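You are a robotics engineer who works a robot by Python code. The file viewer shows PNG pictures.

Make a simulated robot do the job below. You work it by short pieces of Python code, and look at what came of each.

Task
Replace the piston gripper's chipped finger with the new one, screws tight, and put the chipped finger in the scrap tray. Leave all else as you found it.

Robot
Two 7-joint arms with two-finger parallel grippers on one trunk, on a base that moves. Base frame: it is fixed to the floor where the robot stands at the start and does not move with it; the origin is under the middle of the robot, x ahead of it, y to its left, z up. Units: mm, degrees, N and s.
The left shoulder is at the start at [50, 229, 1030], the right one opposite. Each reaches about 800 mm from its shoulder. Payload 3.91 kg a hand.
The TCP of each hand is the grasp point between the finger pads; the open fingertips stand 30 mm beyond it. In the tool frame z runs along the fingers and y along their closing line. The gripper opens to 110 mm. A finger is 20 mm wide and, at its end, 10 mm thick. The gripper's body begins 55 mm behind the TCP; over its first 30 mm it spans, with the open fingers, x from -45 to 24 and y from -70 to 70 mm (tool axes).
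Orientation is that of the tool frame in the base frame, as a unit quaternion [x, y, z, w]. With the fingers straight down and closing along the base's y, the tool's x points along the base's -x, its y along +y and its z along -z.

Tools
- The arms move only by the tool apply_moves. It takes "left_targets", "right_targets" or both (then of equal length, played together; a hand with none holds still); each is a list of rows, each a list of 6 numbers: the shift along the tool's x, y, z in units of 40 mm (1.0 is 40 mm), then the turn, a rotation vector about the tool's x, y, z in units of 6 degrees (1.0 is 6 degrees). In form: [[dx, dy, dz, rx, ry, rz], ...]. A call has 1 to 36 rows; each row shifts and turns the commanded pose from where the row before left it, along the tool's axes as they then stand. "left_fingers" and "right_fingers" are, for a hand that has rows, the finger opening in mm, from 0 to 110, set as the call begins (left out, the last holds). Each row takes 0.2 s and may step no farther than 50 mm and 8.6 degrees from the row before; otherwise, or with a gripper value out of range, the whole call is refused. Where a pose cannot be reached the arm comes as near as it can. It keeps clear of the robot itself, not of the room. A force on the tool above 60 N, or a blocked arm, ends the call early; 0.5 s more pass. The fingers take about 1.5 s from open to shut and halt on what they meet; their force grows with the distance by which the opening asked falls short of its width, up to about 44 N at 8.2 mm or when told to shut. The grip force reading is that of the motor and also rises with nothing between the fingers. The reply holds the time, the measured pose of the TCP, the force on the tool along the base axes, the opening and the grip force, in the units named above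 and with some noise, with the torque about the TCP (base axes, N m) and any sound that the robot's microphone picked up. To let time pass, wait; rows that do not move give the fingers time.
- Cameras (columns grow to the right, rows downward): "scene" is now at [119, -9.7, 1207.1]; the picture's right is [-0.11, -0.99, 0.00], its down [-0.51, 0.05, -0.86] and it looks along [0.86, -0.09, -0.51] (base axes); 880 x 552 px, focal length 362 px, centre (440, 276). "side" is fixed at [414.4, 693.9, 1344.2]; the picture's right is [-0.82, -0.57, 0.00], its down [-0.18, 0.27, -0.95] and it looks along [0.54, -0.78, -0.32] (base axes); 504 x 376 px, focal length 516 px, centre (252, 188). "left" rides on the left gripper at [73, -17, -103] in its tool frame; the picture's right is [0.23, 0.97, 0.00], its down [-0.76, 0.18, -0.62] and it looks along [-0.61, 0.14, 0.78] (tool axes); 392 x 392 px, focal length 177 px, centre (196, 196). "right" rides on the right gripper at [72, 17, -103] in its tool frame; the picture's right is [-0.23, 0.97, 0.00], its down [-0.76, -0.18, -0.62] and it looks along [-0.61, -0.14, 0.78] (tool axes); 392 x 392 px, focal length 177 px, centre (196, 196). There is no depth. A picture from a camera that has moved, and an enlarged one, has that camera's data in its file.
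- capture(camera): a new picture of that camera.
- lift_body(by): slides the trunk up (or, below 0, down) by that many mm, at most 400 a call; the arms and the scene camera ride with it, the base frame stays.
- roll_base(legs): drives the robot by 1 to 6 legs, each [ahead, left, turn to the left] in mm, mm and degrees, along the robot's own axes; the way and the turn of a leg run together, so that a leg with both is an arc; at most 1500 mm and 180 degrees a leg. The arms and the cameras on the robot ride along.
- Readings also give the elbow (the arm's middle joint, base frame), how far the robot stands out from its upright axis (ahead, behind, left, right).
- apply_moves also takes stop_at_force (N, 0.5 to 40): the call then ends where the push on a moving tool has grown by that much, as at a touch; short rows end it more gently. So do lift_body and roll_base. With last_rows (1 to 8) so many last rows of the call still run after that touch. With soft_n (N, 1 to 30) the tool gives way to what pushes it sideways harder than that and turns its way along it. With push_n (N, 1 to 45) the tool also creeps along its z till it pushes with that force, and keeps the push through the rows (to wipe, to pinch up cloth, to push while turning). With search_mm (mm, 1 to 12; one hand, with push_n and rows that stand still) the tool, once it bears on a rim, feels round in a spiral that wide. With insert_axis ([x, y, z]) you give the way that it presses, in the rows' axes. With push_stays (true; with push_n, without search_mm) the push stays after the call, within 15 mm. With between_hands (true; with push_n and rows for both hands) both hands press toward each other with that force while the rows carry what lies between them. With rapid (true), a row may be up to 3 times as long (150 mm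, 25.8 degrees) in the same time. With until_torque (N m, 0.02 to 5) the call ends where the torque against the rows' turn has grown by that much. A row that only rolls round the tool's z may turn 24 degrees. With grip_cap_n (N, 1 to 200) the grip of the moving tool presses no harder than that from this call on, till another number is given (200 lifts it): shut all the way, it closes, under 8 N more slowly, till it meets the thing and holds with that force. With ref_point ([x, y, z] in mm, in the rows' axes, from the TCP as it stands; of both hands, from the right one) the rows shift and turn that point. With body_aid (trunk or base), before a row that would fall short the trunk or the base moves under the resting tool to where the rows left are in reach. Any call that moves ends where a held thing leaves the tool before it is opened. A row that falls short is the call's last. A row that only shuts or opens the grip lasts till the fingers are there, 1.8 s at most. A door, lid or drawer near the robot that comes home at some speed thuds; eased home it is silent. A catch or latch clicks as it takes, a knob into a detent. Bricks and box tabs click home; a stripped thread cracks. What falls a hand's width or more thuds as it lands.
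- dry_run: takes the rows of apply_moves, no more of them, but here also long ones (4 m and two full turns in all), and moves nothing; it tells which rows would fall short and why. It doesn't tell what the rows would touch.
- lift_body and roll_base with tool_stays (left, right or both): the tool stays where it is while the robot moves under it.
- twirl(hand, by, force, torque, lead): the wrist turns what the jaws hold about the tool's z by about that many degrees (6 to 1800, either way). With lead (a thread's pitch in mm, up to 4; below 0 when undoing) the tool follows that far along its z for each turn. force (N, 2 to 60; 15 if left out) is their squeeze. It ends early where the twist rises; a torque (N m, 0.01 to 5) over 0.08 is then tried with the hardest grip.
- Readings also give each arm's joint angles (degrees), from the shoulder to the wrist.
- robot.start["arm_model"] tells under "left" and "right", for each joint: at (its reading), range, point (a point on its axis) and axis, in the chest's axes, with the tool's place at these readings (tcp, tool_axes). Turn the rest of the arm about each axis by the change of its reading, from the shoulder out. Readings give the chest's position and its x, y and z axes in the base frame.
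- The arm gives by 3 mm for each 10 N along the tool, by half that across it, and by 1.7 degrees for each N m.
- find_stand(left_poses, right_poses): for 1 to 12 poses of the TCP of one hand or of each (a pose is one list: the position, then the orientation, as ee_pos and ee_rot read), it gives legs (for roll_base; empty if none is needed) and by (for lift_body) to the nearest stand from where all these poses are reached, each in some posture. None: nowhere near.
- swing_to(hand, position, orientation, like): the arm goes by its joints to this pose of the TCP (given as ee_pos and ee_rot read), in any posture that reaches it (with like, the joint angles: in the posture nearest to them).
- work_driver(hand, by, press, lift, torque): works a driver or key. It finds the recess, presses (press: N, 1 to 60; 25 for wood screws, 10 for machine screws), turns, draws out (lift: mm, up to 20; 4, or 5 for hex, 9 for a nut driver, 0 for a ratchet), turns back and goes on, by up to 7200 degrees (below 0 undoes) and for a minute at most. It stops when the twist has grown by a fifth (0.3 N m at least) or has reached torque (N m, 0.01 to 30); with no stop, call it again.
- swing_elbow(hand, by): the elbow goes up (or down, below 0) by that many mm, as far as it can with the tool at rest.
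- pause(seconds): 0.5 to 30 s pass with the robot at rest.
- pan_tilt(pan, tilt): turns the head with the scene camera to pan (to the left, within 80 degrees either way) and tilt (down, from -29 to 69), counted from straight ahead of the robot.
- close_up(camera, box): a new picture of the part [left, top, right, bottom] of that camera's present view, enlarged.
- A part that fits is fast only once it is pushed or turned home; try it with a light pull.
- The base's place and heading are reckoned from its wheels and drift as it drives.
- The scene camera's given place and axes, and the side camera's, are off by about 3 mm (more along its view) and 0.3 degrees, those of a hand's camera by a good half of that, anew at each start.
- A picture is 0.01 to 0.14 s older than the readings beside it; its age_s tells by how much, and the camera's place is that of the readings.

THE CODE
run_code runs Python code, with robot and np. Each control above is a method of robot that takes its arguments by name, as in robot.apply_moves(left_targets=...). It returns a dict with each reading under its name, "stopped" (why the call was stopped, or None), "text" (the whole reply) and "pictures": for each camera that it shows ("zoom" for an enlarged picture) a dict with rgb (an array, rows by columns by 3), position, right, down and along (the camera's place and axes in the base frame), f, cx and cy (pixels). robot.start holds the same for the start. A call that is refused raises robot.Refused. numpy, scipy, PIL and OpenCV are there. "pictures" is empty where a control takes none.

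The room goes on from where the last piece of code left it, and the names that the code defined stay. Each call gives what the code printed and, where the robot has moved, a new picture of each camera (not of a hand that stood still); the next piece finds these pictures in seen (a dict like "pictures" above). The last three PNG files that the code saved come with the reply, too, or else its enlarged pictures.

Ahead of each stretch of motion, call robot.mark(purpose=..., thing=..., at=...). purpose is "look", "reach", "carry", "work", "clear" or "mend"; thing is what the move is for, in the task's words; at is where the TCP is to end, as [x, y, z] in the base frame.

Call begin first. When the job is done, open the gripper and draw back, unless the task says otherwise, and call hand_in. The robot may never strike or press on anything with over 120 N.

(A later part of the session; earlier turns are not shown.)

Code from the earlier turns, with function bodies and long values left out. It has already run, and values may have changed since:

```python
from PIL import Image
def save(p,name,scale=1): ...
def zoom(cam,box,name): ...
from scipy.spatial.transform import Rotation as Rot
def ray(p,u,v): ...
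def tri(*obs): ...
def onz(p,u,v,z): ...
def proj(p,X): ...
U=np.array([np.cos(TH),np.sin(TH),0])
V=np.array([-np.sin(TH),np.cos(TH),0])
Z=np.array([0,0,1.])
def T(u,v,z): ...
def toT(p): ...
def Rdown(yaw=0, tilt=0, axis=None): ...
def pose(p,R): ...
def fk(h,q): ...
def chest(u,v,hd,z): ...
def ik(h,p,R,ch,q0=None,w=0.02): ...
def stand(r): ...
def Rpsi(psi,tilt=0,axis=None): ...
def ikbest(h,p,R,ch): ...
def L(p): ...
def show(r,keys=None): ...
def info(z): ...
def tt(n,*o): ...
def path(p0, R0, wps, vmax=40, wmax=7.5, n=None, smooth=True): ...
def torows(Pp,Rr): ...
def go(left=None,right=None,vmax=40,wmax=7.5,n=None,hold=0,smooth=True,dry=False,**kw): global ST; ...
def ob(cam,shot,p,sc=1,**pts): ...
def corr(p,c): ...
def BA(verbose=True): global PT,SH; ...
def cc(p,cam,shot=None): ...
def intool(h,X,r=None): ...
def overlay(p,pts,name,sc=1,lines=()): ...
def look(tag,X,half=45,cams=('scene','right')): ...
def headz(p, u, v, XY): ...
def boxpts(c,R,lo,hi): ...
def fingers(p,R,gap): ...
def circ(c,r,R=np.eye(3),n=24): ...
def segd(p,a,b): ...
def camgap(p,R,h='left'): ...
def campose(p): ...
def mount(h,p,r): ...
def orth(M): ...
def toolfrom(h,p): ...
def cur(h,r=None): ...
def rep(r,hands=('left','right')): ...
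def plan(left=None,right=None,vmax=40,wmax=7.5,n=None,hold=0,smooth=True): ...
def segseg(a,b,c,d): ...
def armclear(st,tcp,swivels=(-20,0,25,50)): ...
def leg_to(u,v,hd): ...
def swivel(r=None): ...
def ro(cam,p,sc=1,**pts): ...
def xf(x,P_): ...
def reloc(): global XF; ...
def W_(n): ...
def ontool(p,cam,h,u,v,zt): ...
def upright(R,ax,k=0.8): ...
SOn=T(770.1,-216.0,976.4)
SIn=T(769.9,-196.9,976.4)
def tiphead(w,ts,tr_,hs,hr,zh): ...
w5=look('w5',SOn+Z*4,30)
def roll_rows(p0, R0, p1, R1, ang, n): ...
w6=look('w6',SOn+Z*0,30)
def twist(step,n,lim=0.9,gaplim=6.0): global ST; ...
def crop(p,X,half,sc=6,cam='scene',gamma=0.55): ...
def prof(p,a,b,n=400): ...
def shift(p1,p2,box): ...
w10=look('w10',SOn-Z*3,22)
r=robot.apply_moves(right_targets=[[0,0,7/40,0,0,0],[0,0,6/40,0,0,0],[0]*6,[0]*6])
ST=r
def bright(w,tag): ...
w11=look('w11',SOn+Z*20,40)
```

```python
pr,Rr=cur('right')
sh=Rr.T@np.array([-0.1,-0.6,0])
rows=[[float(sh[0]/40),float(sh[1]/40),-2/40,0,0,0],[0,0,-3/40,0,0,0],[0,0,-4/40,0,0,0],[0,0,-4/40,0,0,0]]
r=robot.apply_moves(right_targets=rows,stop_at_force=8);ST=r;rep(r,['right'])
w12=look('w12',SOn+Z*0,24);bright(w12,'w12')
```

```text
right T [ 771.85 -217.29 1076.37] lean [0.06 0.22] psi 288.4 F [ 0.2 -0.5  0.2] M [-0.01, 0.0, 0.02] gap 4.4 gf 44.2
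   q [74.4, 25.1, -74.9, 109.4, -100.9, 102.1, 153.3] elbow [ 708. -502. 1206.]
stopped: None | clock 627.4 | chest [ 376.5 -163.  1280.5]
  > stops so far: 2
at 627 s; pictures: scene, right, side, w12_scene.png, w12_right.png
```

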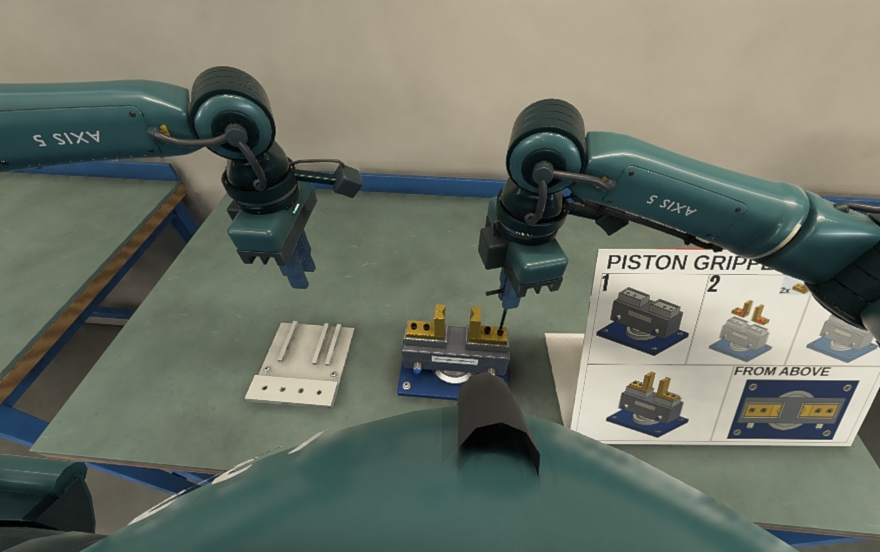

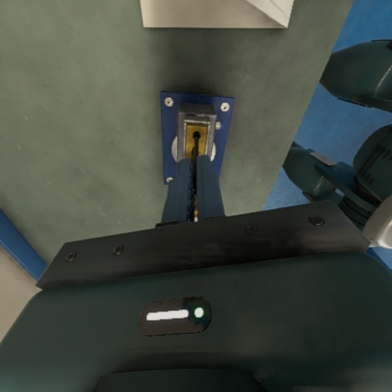

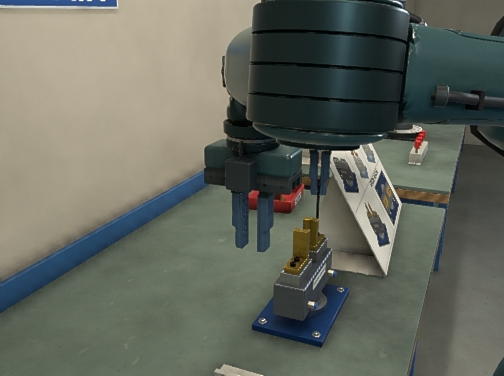

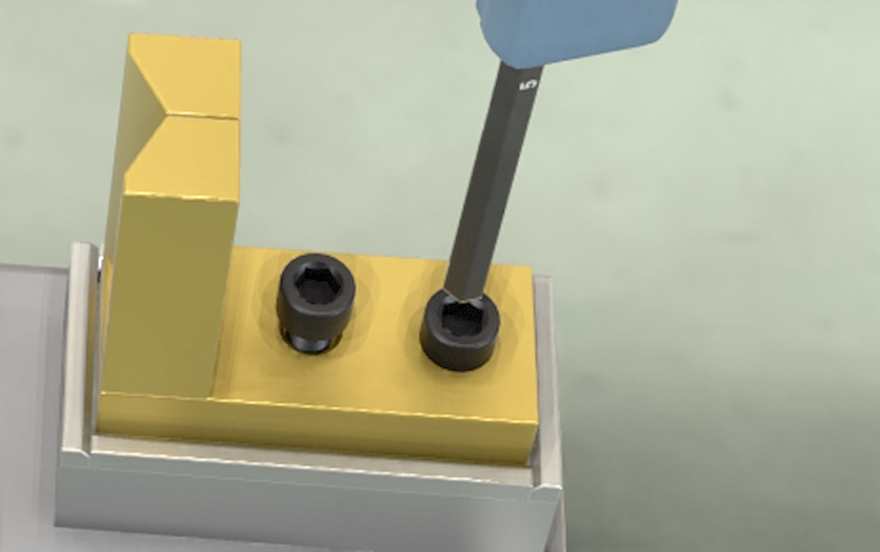

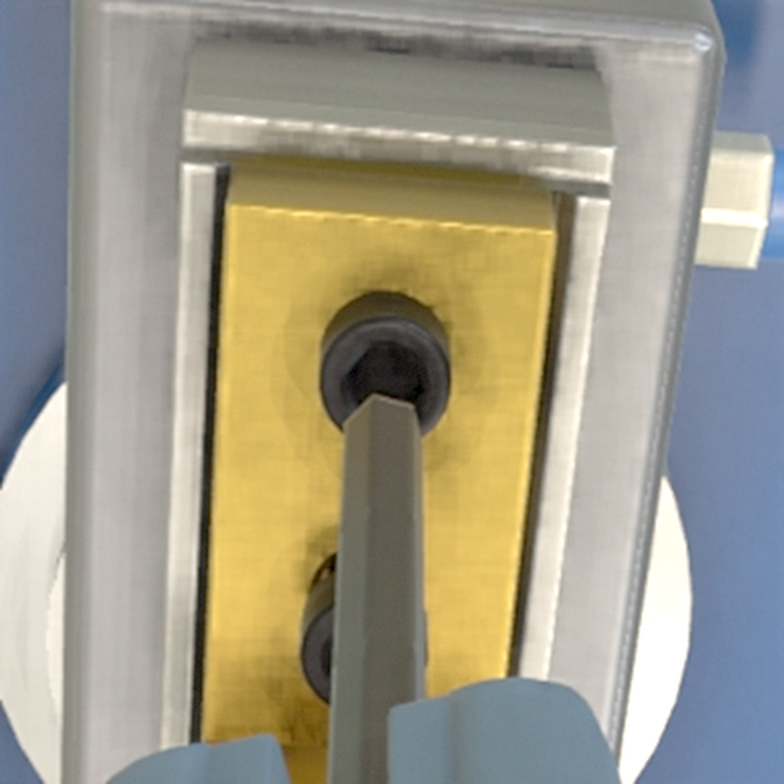

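```python
a=cc(w12['scene'],'scene');b=cc(w12['right'],'right');pr,Rr=toolfrom('right',w12['right'])
t,e=tri((a,465,289),(b,381/2,433/2));h,e2=tri((a,462,321),(b,385/2,380/2));print('tip',toT(t),e,Rr.T@(t-pr),'head',toT(h),e2,'inner',toT(onz(a,317,286,976.5)))
# the tip's ray in the tool frame, now and before the slip
for n,p,uv,z in (('before',w6['right'],(388,410),92.8),('before',w5['right'],(402,371),92.8),('now',w12['right'],(381,433),97.5),('now',w12['right'],(381,433),98.5)):
    print(n,ontool(p,'right','right',uv[0]/2,uv[1]/2,z))
sk=zoom('side',[295,165,345,235],'sk.png');save(sk,'sk.png',2)
sk2=look('sk2',pr+Rr@np.array([0,0,40]),42,('scene',));bright(sk2,'sk2')
```

```text
tip [ 771.54 -215.67  977.12] [0.39, 0.39] [-1.3  -0.01 99.26] head [ 771.49 -216.46  969.31] [0.15, 0.15] inner [ 770.3  -197.25  976.5 ]
before [ 0.02 -0.72 92.8 ]
before [-0.02 -0.63 92.8 ]
now [-0.9  -0.18 97.5 ]
now [-1.27 -0.27 98.5 ]
at 627 s; pictures: sk.png, sk2_scene.png
```

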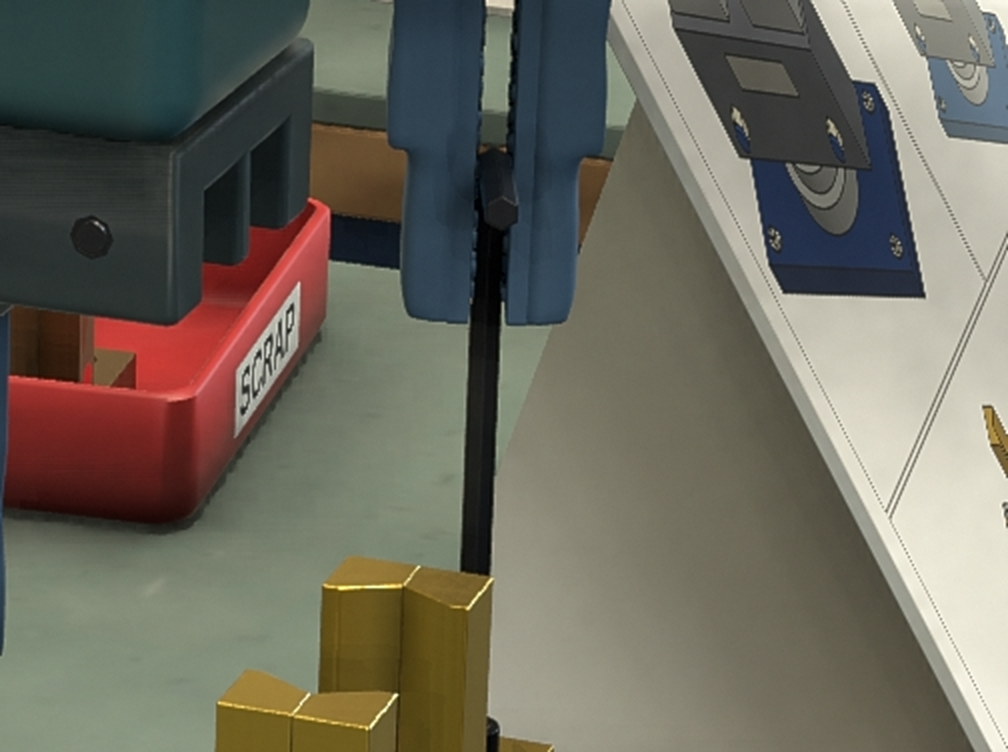

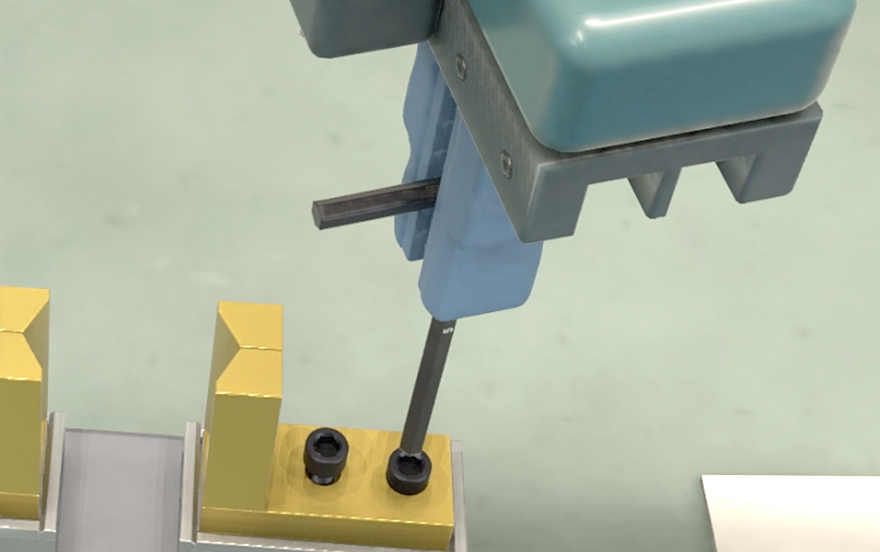

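```python
TIP=np.array([-0.6,-0.1,96.8])
pr,Rr=cur('right');psi0=np.degrees(np.arctan2(Rr[:,0]@V,Rr[:,0]@U))
R1=Rpsi(165);ang=-(165-psi0)
tip0=pr+Rr@TIP;tip1=tip0+(onz(a,317,286,976.5)-onz(a,465,289,tip0[2]))*[1,1,0];tip1[2]=982.5
P1=tip1-R1@TIP;print(toT(tip0),toT(tip1),ang)
robot.mark(purpose='reach',thing='inner screw',at=L(P1))
# shift and roll share the rows: pure-roll rows may be 24 degrees, mixed ones 8.6
Pp=np.array([pr,pr+Z*5,pr+Z*6+(P1-pr)*[.5,.5,0],P1+Z*2,P1]);Rq=np.array([Rr@Rot.from_rotvec([0,0,np.radians(-8*k)]).as_matrix() for k in range(5)])
fix=Rot.from_matrix(R1@(Rr@Rot.from_rotvec([0,0,np.radians(ang)]).as_matrix()).T).as_rotvec()
Rq=np.array([Rot.from_rotvec(fix*k/4).as_matrix()@R for k,R in enumerate(Rq)])
rest=ang+32;n=int(np.ceil(abs(rest)/23))
r=robot.apply_moves(right_targets=torows(Pp,Rq)+[[0,0,0,0,0,rest/n/6]]*n);ST=r;rep(r,['right'])
x1=look('x1',SIn+Z*2,30)
```

```text
[ 771.85 -216.32  979.57] [ 772.47 -197.94  982.5 ] -236.6259199638991
right T [ 770.16 -196.7  1079.42] lean [ 0.28 -0.17] psi 164.9 F [0.  0.2 0.9] M [0.0, 0.01, -0.01] gap 4.4 gf 43.4
   q [84.6, 23.0, -86.0, 107.4, -94.5, 93.4, -80.3] elbow [ 720. -495. 1255.]
stopped: None | clock 630.5 | chest [ 376.8 -164.  1280.4]
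  > stops so far: 2
at 630 s; pictures: scene, right, side, x1_scene.png, x1_right.png
```

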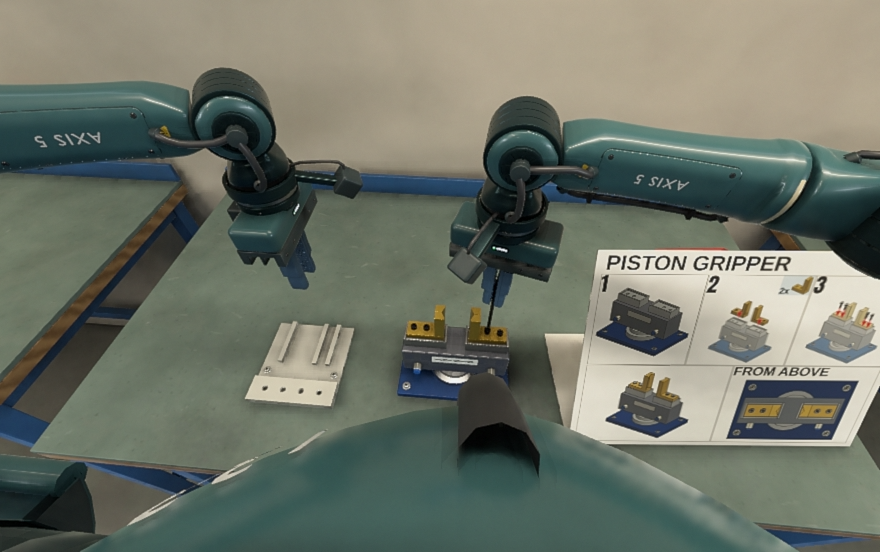

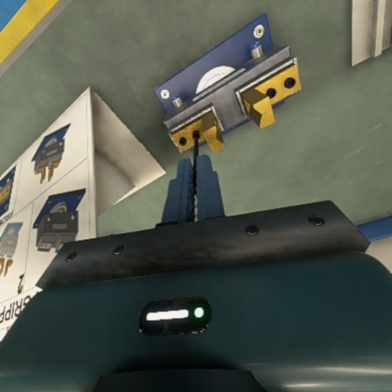

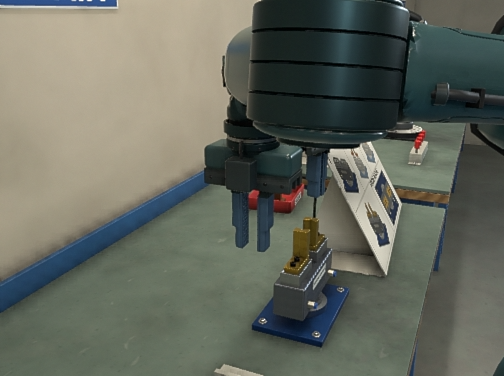

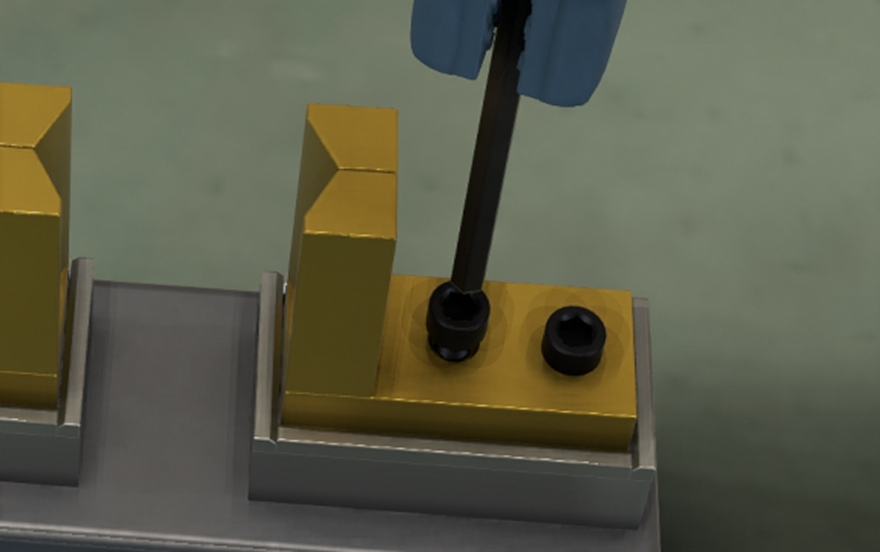

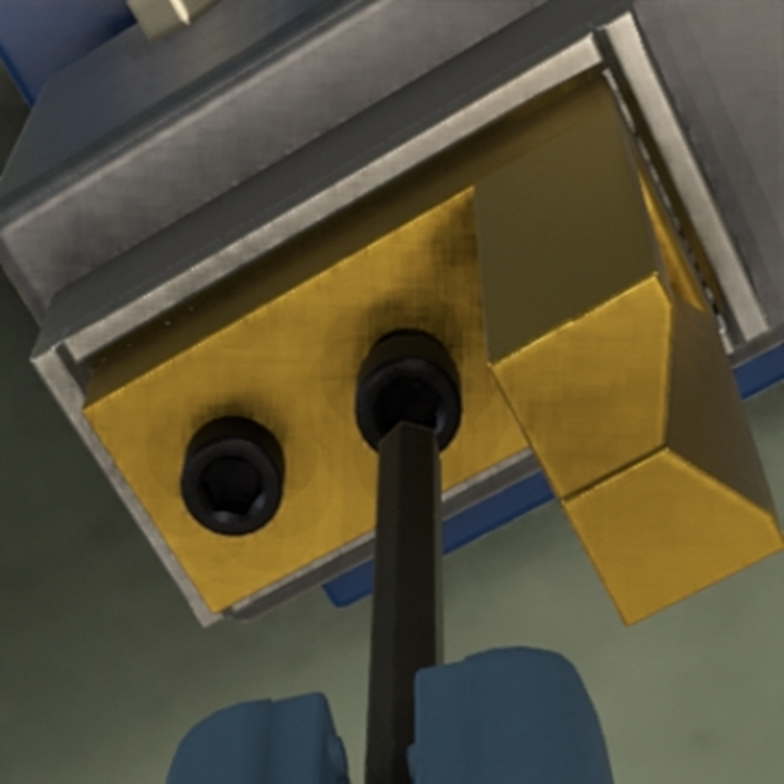

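```python
d=tiphead(x1,(467,283),(409,451),(459,307),(408,407),976.5)
pr,Rr=cur('right');Rv=upright(Rr,np.array([0,0,1.]),1.0)
r=go(right=[(pr+Rr@TIP+np.r_[d[:2],-1.0]-Rv@TIP,Rv)],n=1)
robot.mark(purpose='work',thing='inner screw',at=L(P1-Z*14))
r=robot.work_driver(hand='right',by=2000,press=10,lift=5);ST=r;rep(r,['right']);totI=r['turned']
x2=look('x2',SIn+Z*2,30)
```

```text
head-tip: tri [-2.32  1.02 -3.6 ] scene [-0.65  0.64 -6.13] hand [-1.52  0.71 -6.13] head at [ 769.54 -196.76  977.33]
right T [ 769.11 -198.2  1078.85] lean [-0.12 -0.14] psi 164.8 F [-0.5 -0.2  0.2] M [0.03, 0.02, -0.03] gap 4.4 gf 44.1
   q [84.4, 22.8, -86.0, 107.1, -94.2, 93.4, -80.4] elbow [ 724. -492. 1249.]
stopped: None | clock 630.9 | chest [ 376.9 -164.  1280.4]
  > stops so far: 2
right T [ 769.9  -198.83 1078.56] lean [ 0.44 -0.69] psi 309.0 F [-0.   0.4 -0.4] M [-0.02, -0.03, 0.01] gap 4.4 gf 44.2
   q [75.1, 21.3, -75.8, 107.5, -101.5, 102.9, 134.5] elbow [ 715. -488. 1207.]
stopped: None | clock 687.6 | chest [ 375.5 -164.  1278.7]
  > stops so far: 2
  > turned: 866.0
at 688 s; pictures: scene, right, side, x2_scene.png, x2_right.png
```

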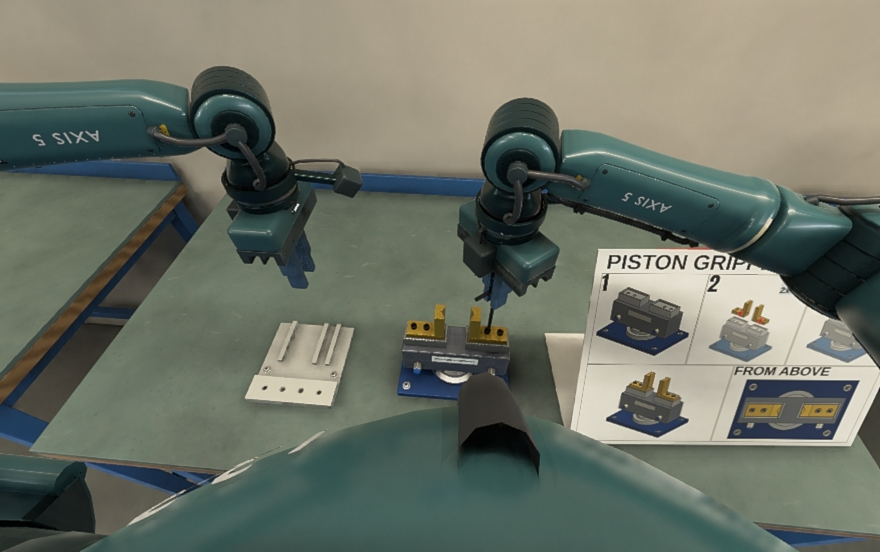

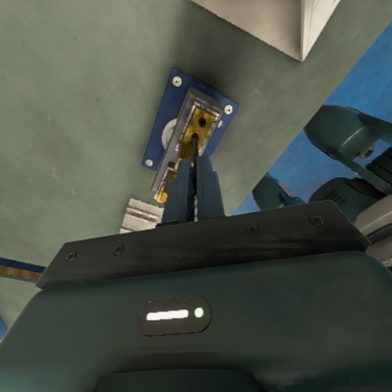

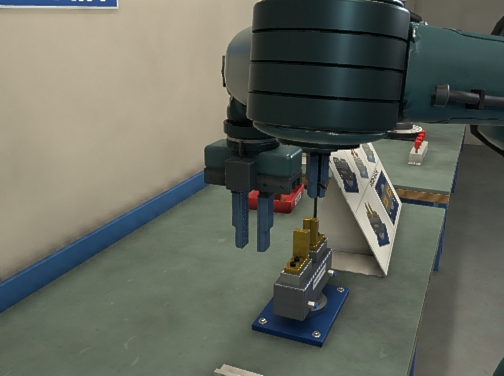

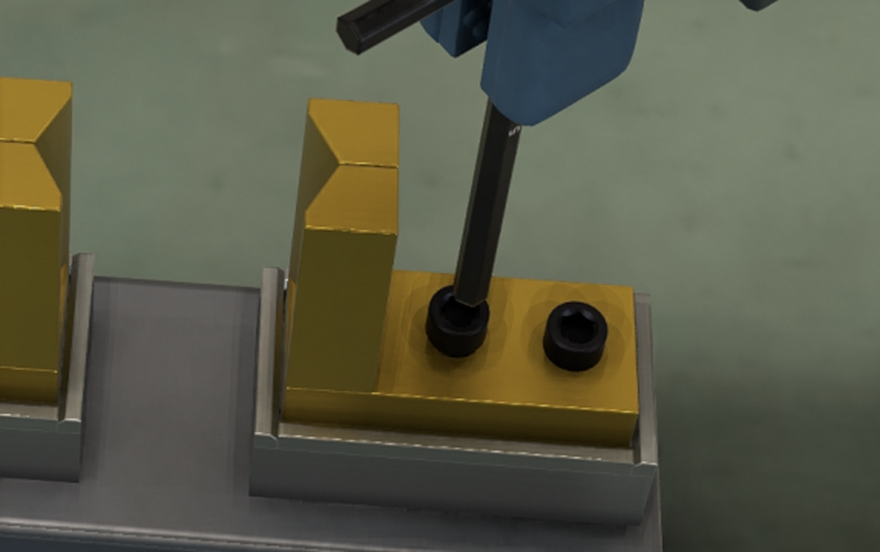

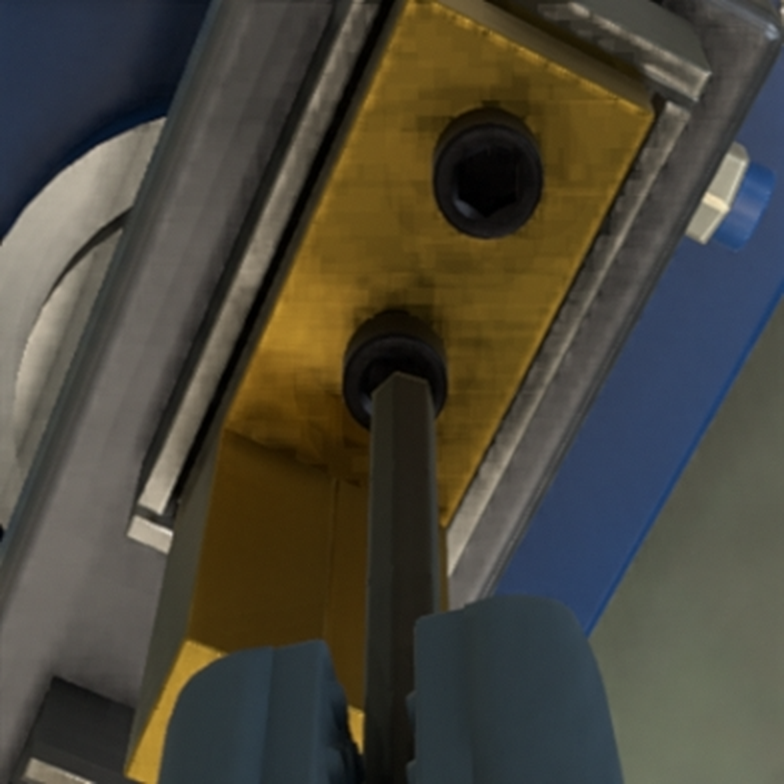

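```python
def reset_key(d,dz,psi1=165):
    global ST
    pr,Rr=cur('right');Rv=upright(Rr,np.array([0,0,1.]),1.0)
    psi0=np.degrees(np.arctan2(Rv[:,0]@V,Rv[:,0]@U));psi0=psi0 if psi0>-120 else psi0+360
    ang=-(psi1-psi0);R1=Rv@Rot.from_rotvec([0,0,np.radians(ang)]).as_matrix()
    P1=pr+Rr@TIP+np.r_[d[:2],dz]-R1@TIP;n=max(1,int(np.ceil(abs(ang)/23)))
    r=robot.apply_moves(right_targets=torows(np.array([pr,P1]),np.array([Rr,Rv]))+[[0,0,0,0,0,ang/n/6]]*n);ST=r;rep(r,['right'])
d=tiphead(x2,(470,295),(403,403),(458,313),(395,384),974)
reset_key(d,-1.0)
x3=look('x3',SIn+Z*0,30)
```

```text
head-tip: tri [ 0.5   1.07 -6.51] scene [ 1.44  1.12 -7.76] hand [ 0.21  1.29 -7.76] head at [ 770.64 -197.17  972.67]
right T [ 769.09 -197.21 1077.73] lean [ 0.01 -0.04] psi 165.1 F [0.  1.2 0. ] M [0.03, -0.02, 0.0] gap 4.4 gf 43.8
   q [84.5, 22.8, -86.2, 107.1, -94.3, 93.0, -80.7] elbow [ 723. -494. 1254.]
stopped: None | clock 690.3 | chest [ 377.2 -162.8 1279.4]
  > stops so far: 2
at 690 s; pictures: scene, right, side, x3_scene.png, x3_right.png
```

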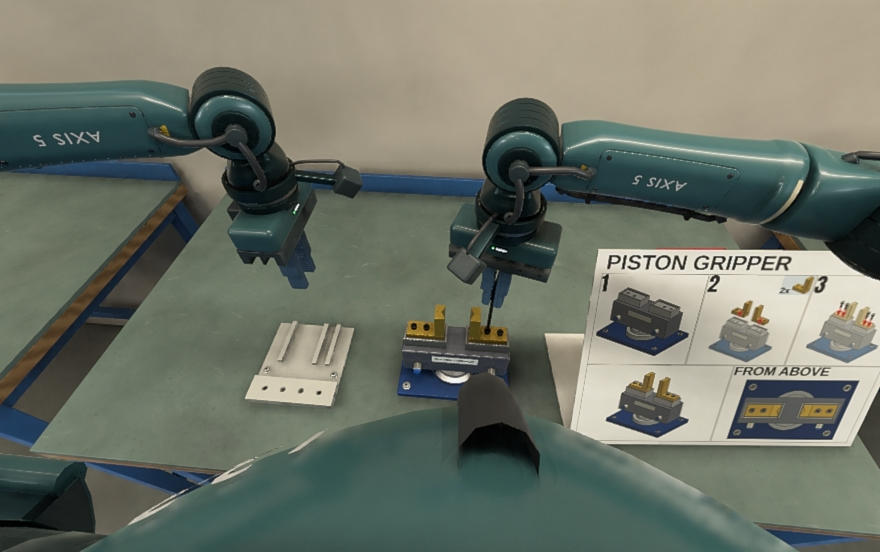

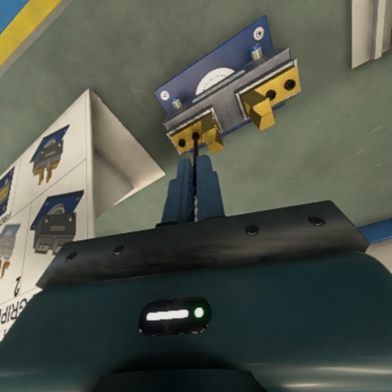

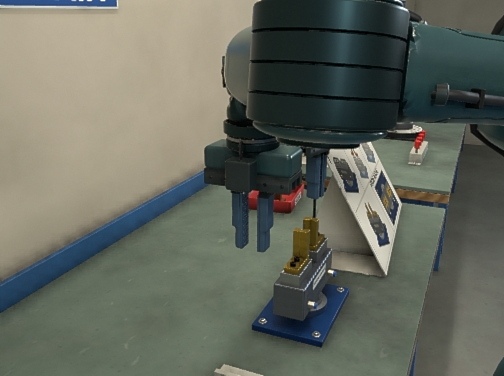

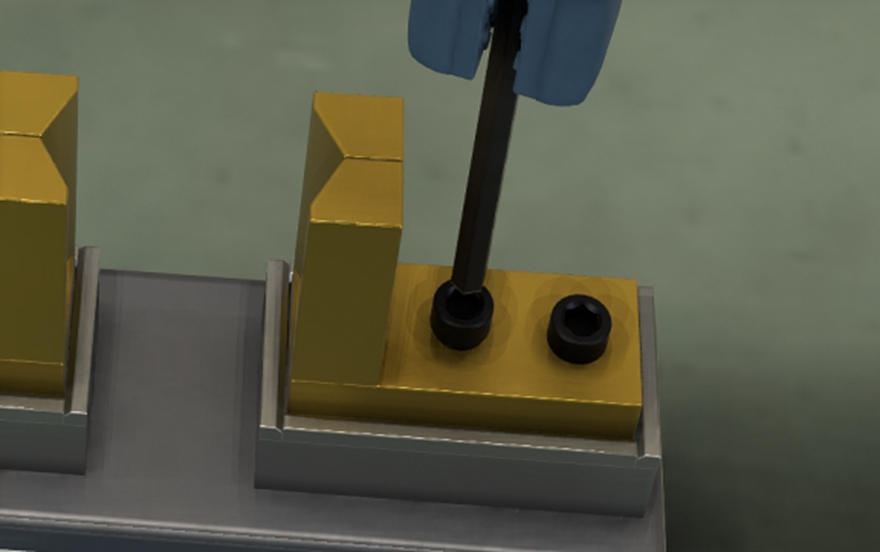

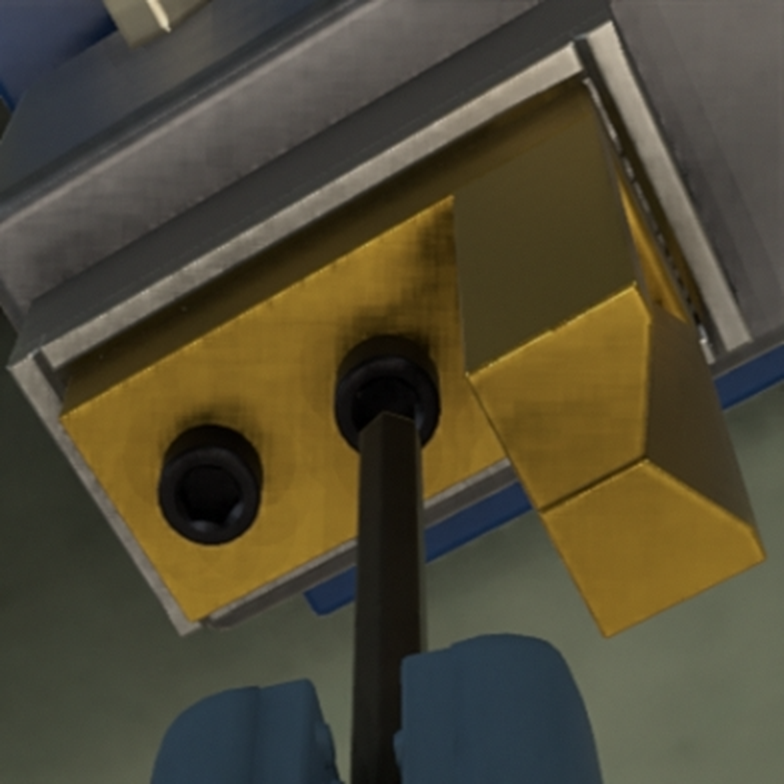

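```python
rep(ST,['right','left'])
```

```text
right T [ 769.09 -197.21 1077.73] lean [ 0.01 -0.04] psi 165.1 F [0.  1.2 0. ] M [0.03, -0.02, 0.0] gap 4.4 gf 43.8
   q [84.5, 22.8, -86.2, 107.1, -94.3, 93.0, -80.7] elbow [ 723. -494. 1254.]
left T [ 773.77   54.81 1090.99] lean [-0.01  0.22] psi 270.7 F [-0.   0.8  0.1] M [0.0, -0.01, -0.01] gap 18.7 gf 0.1
   q [102.0, 54.4, -104.0, 117.8, -85.9, 83.4, -27.5] elbow [ 618.  305. 1315.]
stopped: None | clock 690.3 | chest [ 377.2 -162.8 1279.4]
  > stops so far: 2
at 690 s; pictures: none, as the robot has not moved
```

```python
robot.mark(purpose='work',thing='inner screw of the new finger',at=L(T(769.5,-197,1066)))
r=robot.work_driver(hand='right',by=2000,press=10,lift=5);ST=r;print(r['text'][-900:]);rep(r,['right'])
x4=look('x4',SIn,30)
```

```text
left_ee_pos: [749.9, 202.0, 1091.0]
left_ee_rot: [0.775, -0.632, -0.002, -0.002]
left_force: [0.3, -1.0, 0.8]
left_ft_torque: [0.02, -0.01, 0.0]
left_finger_gap: 18.7
left_grasp_force: 0.1
left_joint angles: [102.2, 54.5, -103.8, 117.8, -85.6, 83.6, -27.6]
left_elbow: [546.2, 418.8, 1312.6]
right_ee_pos: [793.6, -45.9, 1071.1]
right_ee_rot: [0.928, -0.373, 0.007, 0.005]
right_force: [-0.2, 0.3, 0.7]
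right_ft_torque: [-0.03, 0.03, 0.01]
right_finger_gap: 4.4
right_grasp_force: 44.1
right_joint angles: [75.4, 21.1, -77.1, 107.1, -101.7, 101.9, 138.3]
right_elbow: [795.6, -339.5, 1208.6]
trunk travel left (down, up): [-498.0, 5.0]
robot x, y, heading: [399.4, -90.4, 11.6]
stands out: [455.0, 295.0, 535.0, 382.0]
chest position: [401.4, -90.2, 1278.0]
chest axes: [[0.9803, 0.1977, 0.0001], [-0.1977, 0.9803, 0.0], [-0.0001, 0.0, 1.0]]
head pan, tilt: [4.9, 49.9]
stops so far: 2
turned: 834.0
right T [ 771.12 -195.82 1070.91] lean [ 0.62 -0.92] psi 305.3 F [-0.1  0.3  0.7] M [-0.03, 0.03, 0.01] gap 4.4 gf 44.1
   q [75.4, 21.1, -77.1, 107.1, -101.7, 101.9, 138.3] elbow [ 716. -485. 1209.]
stopped: None | clock 748.1 | chest [ 376.8 -165.1 1278. ]
  > stops so far: 2
  > turned: 834.0
at 748 s; pictures: scene, right, side, x4_scene.png, x4_right.png
```

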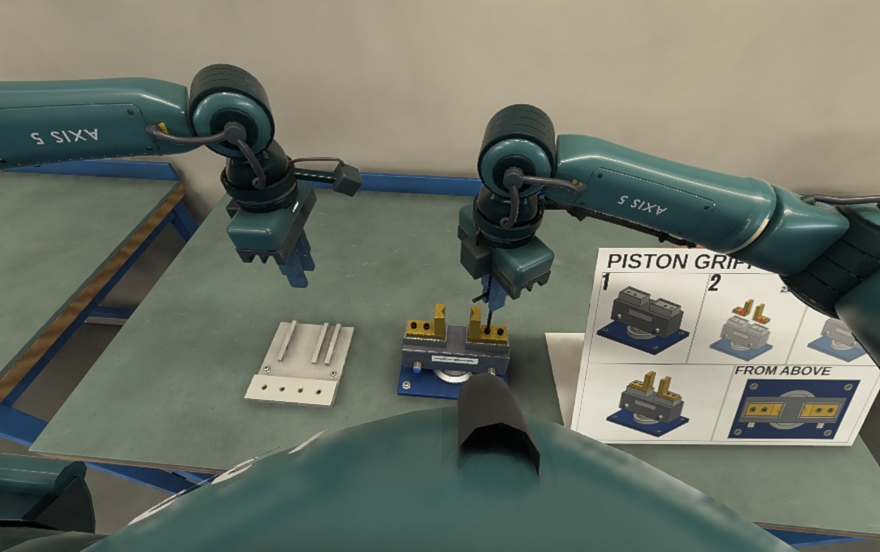

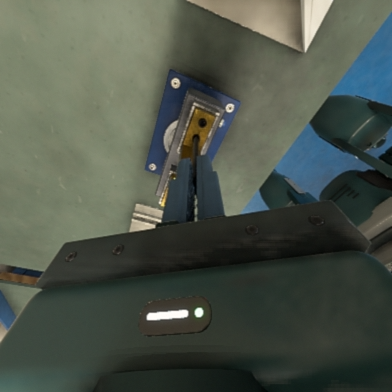

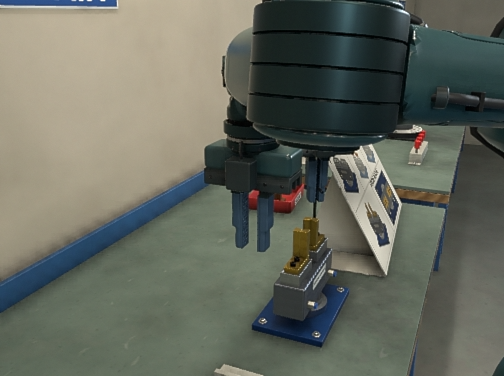

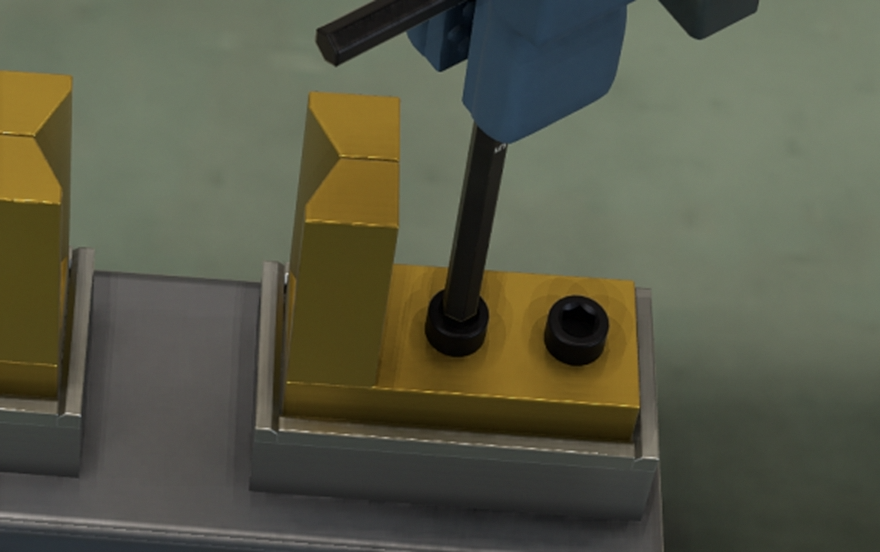

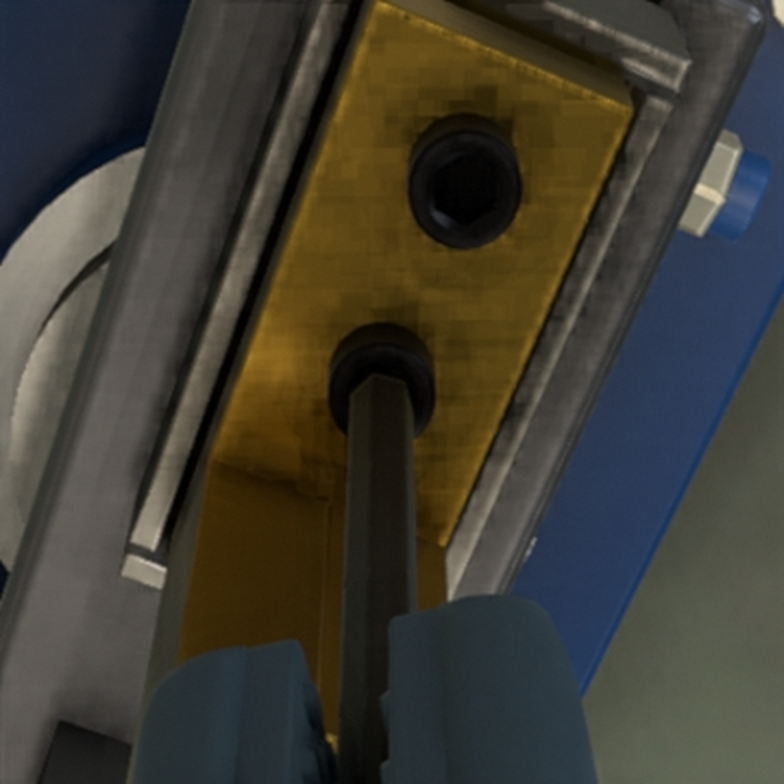

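```python
bright(x4,'x4')
```

```text
at 748 s; pictures: x4_scene.png, x4_right.png
```

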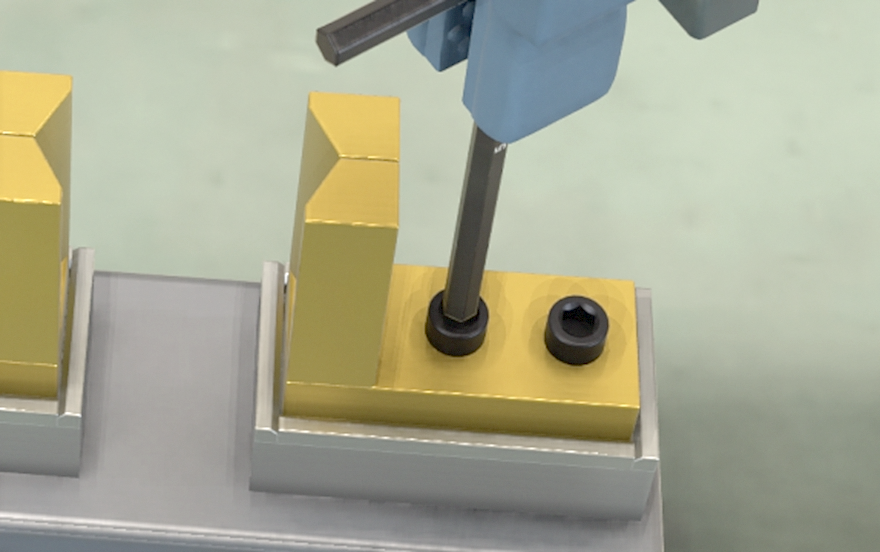

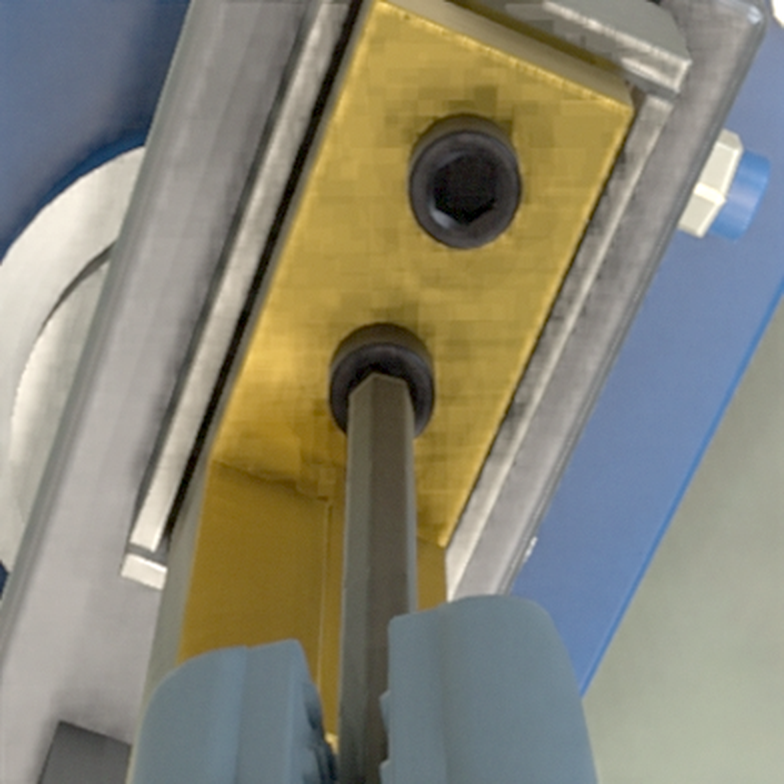

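```python
d=tiphead(x4,(461,307),(380,403),(457,312),(382,391),972.2);print(toT(d))
robot.mark(purpose='work',thing='inner screw of the new finger',at=L(T(770,-196.5,1074.5)))
reset_key(d*np.array([1,1,0]),3.5)
x5=look('x5',SIn,30);bright(x5,'x5')
```

```text
head-tip: tri [ 0.15  0.06 -2.22] scene [ 0.23  0.44 -1.92] hand [-0.01 -0.43 -1.92] head at [ 771.52 -196.62  970.29]
[ 0.07 -0.18 -2.07]
right T [ 770.85 -198.02 1073.65] lean [-0.13 -0.16] psi 164.8 F [-0.3 -0.3  0.6] M [0.03, 0.02, -0.01] gap 4.4 gf 43.7
   q [84.2, 22.8, -86.0, 106.8, -94.5, 93.3, -80.6] elbow [ 722. -494. 1249.]
stopped: None | clock 750.7 | chest [ 377.  -165.1 1277.6]
  > stops so far: 2
at 751 s; pictures: scene, right, side, x5_scene.png, x5_right.png
```

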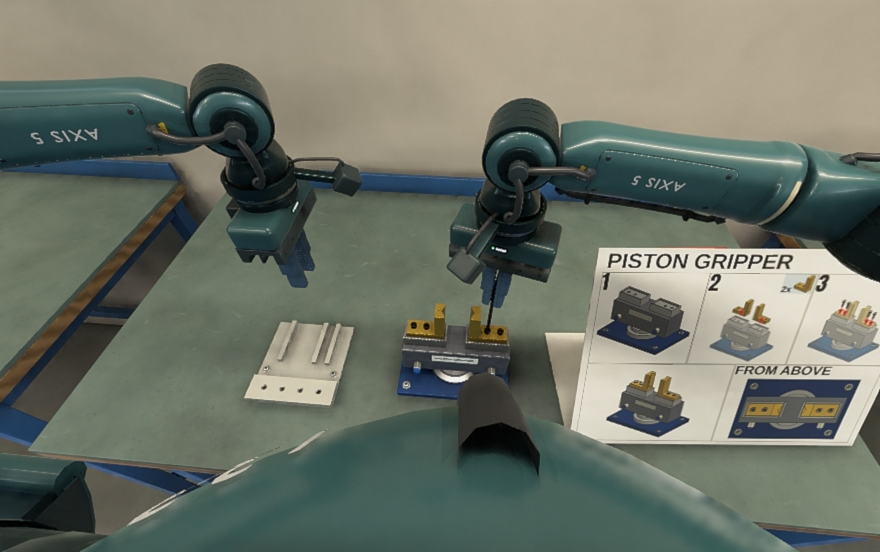

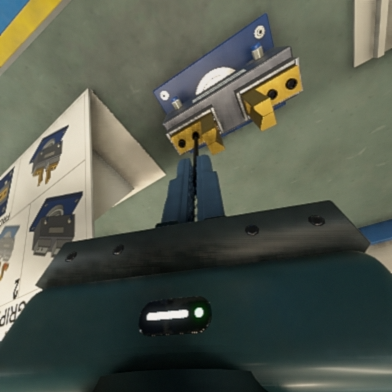

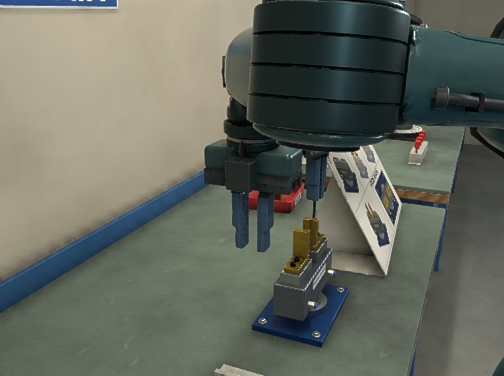

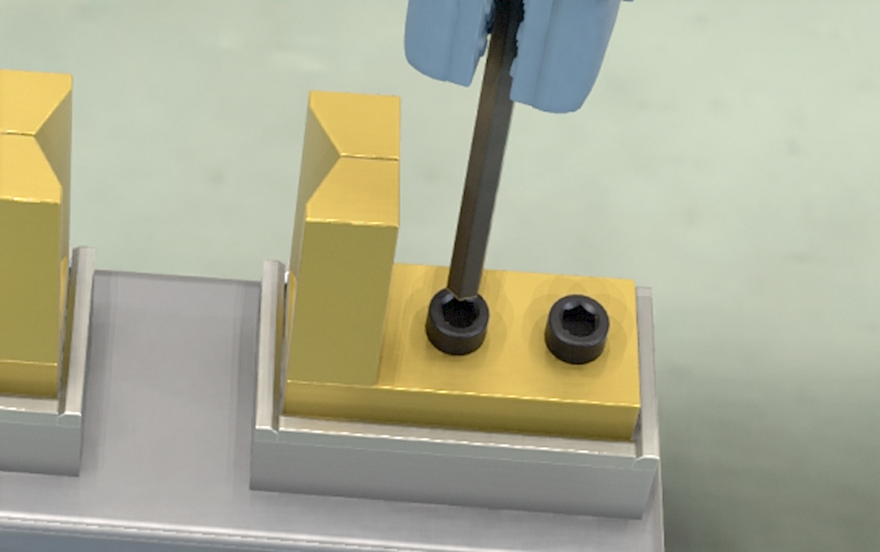

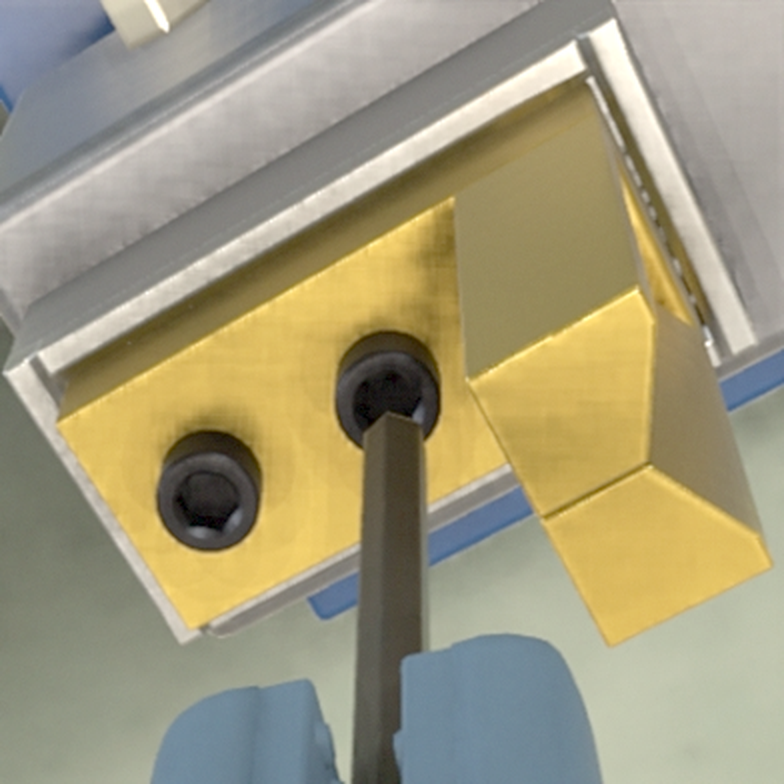

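```python
d=tiphead(x5,(465,287),(394,442),(457,311),(388,403),972.2);print(toT(d))
if np.linalg.norm(d[:2])<1.8:
    r=robot.work_driver(hand='right',by=900,press=10,lift=5);ST=r;print(r['text'][-300:]);rep(r,['right'])
    x6=look('x6',SIn,30);bright(x6,'x6')
```

```text
head-tip: tri [-2.17  0.7  -3.65] scene [-1.61  0.78 -4.65] hand [-1.83  0.36 -4.65] head at [ 768.49 -197.36  975.02]
[-2.    0.53 -4.15]
at 751 s; pictures: none, as the robot has not moved
```

```python
pr,Rr=cur('right')
dd=Rr.T@np.r_[d[:2]*0.85,0.3]
r=robot.apply_moves(right_targets=[list(dd/40)+[0,0,0]]);ST=r;rep(r,['right'])
r=robot.work_driver(hand='right',by=900,press=10,lift=5);ST=r;print(r['text'][-300:]);rep(r,['right'])
x6=look('x6',SIn,30);bright(x6,'x6')
```

```text
right T [ 769.05 -197.27 1073.6 ] lean [-0.03 -0.06] psi 164.9 F [ 0.5 -0.8  0.3] M [-0.01, -0.04, 0.03] gap 4.4 gf 44.1
   q [84.2, 22.8, -86.0, 107.2, -94.5, 93.3, -80.4] elbow [ 722. -494. 1249.]
stopped: None | clock 751.3 | chest [ 377.  -165.2 1277.6]
  > stops so far: 2
ot x, y, heading: [399.4, -90.4, 11.6]
stands out: [455.0, 295.0, 535.0, 389.0]
chest position: [400.8, -89.5, 1275.8]
chest axes: [[0.9803, 0.1977, 0.0], [-0.1977, 0.9803, 0.0001], [0.0001, -0.0001, 1.0]]
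head pan, tilt: [4.9, 49.9]
stops so far: 2
turned: 44.0
stopped: the grip bears no more twist
right T [ 769.97 -196.09 1065.73] lean [1.04 0.48] psi 80.7 F [ 0.6 -0.6  0.3] M [-0.01, 0.02, 0.0] gap 4.6 gf 44.2
   q [80.2, 23.1, -83.2, 108.2, -98.6, 95.0, 3.9] elbow [ 721. -495. 1228.]
stopped: the grip bears no more twist | clock 764.8 | chest [ 376.4 -164.3 1275.8]
  > stops so far: 2
  > turned: 44.0
  > stopped: the grip bears no more twist
at 765 s; pictures: scene, right, side, x6_scene.png, x6_right.png
```

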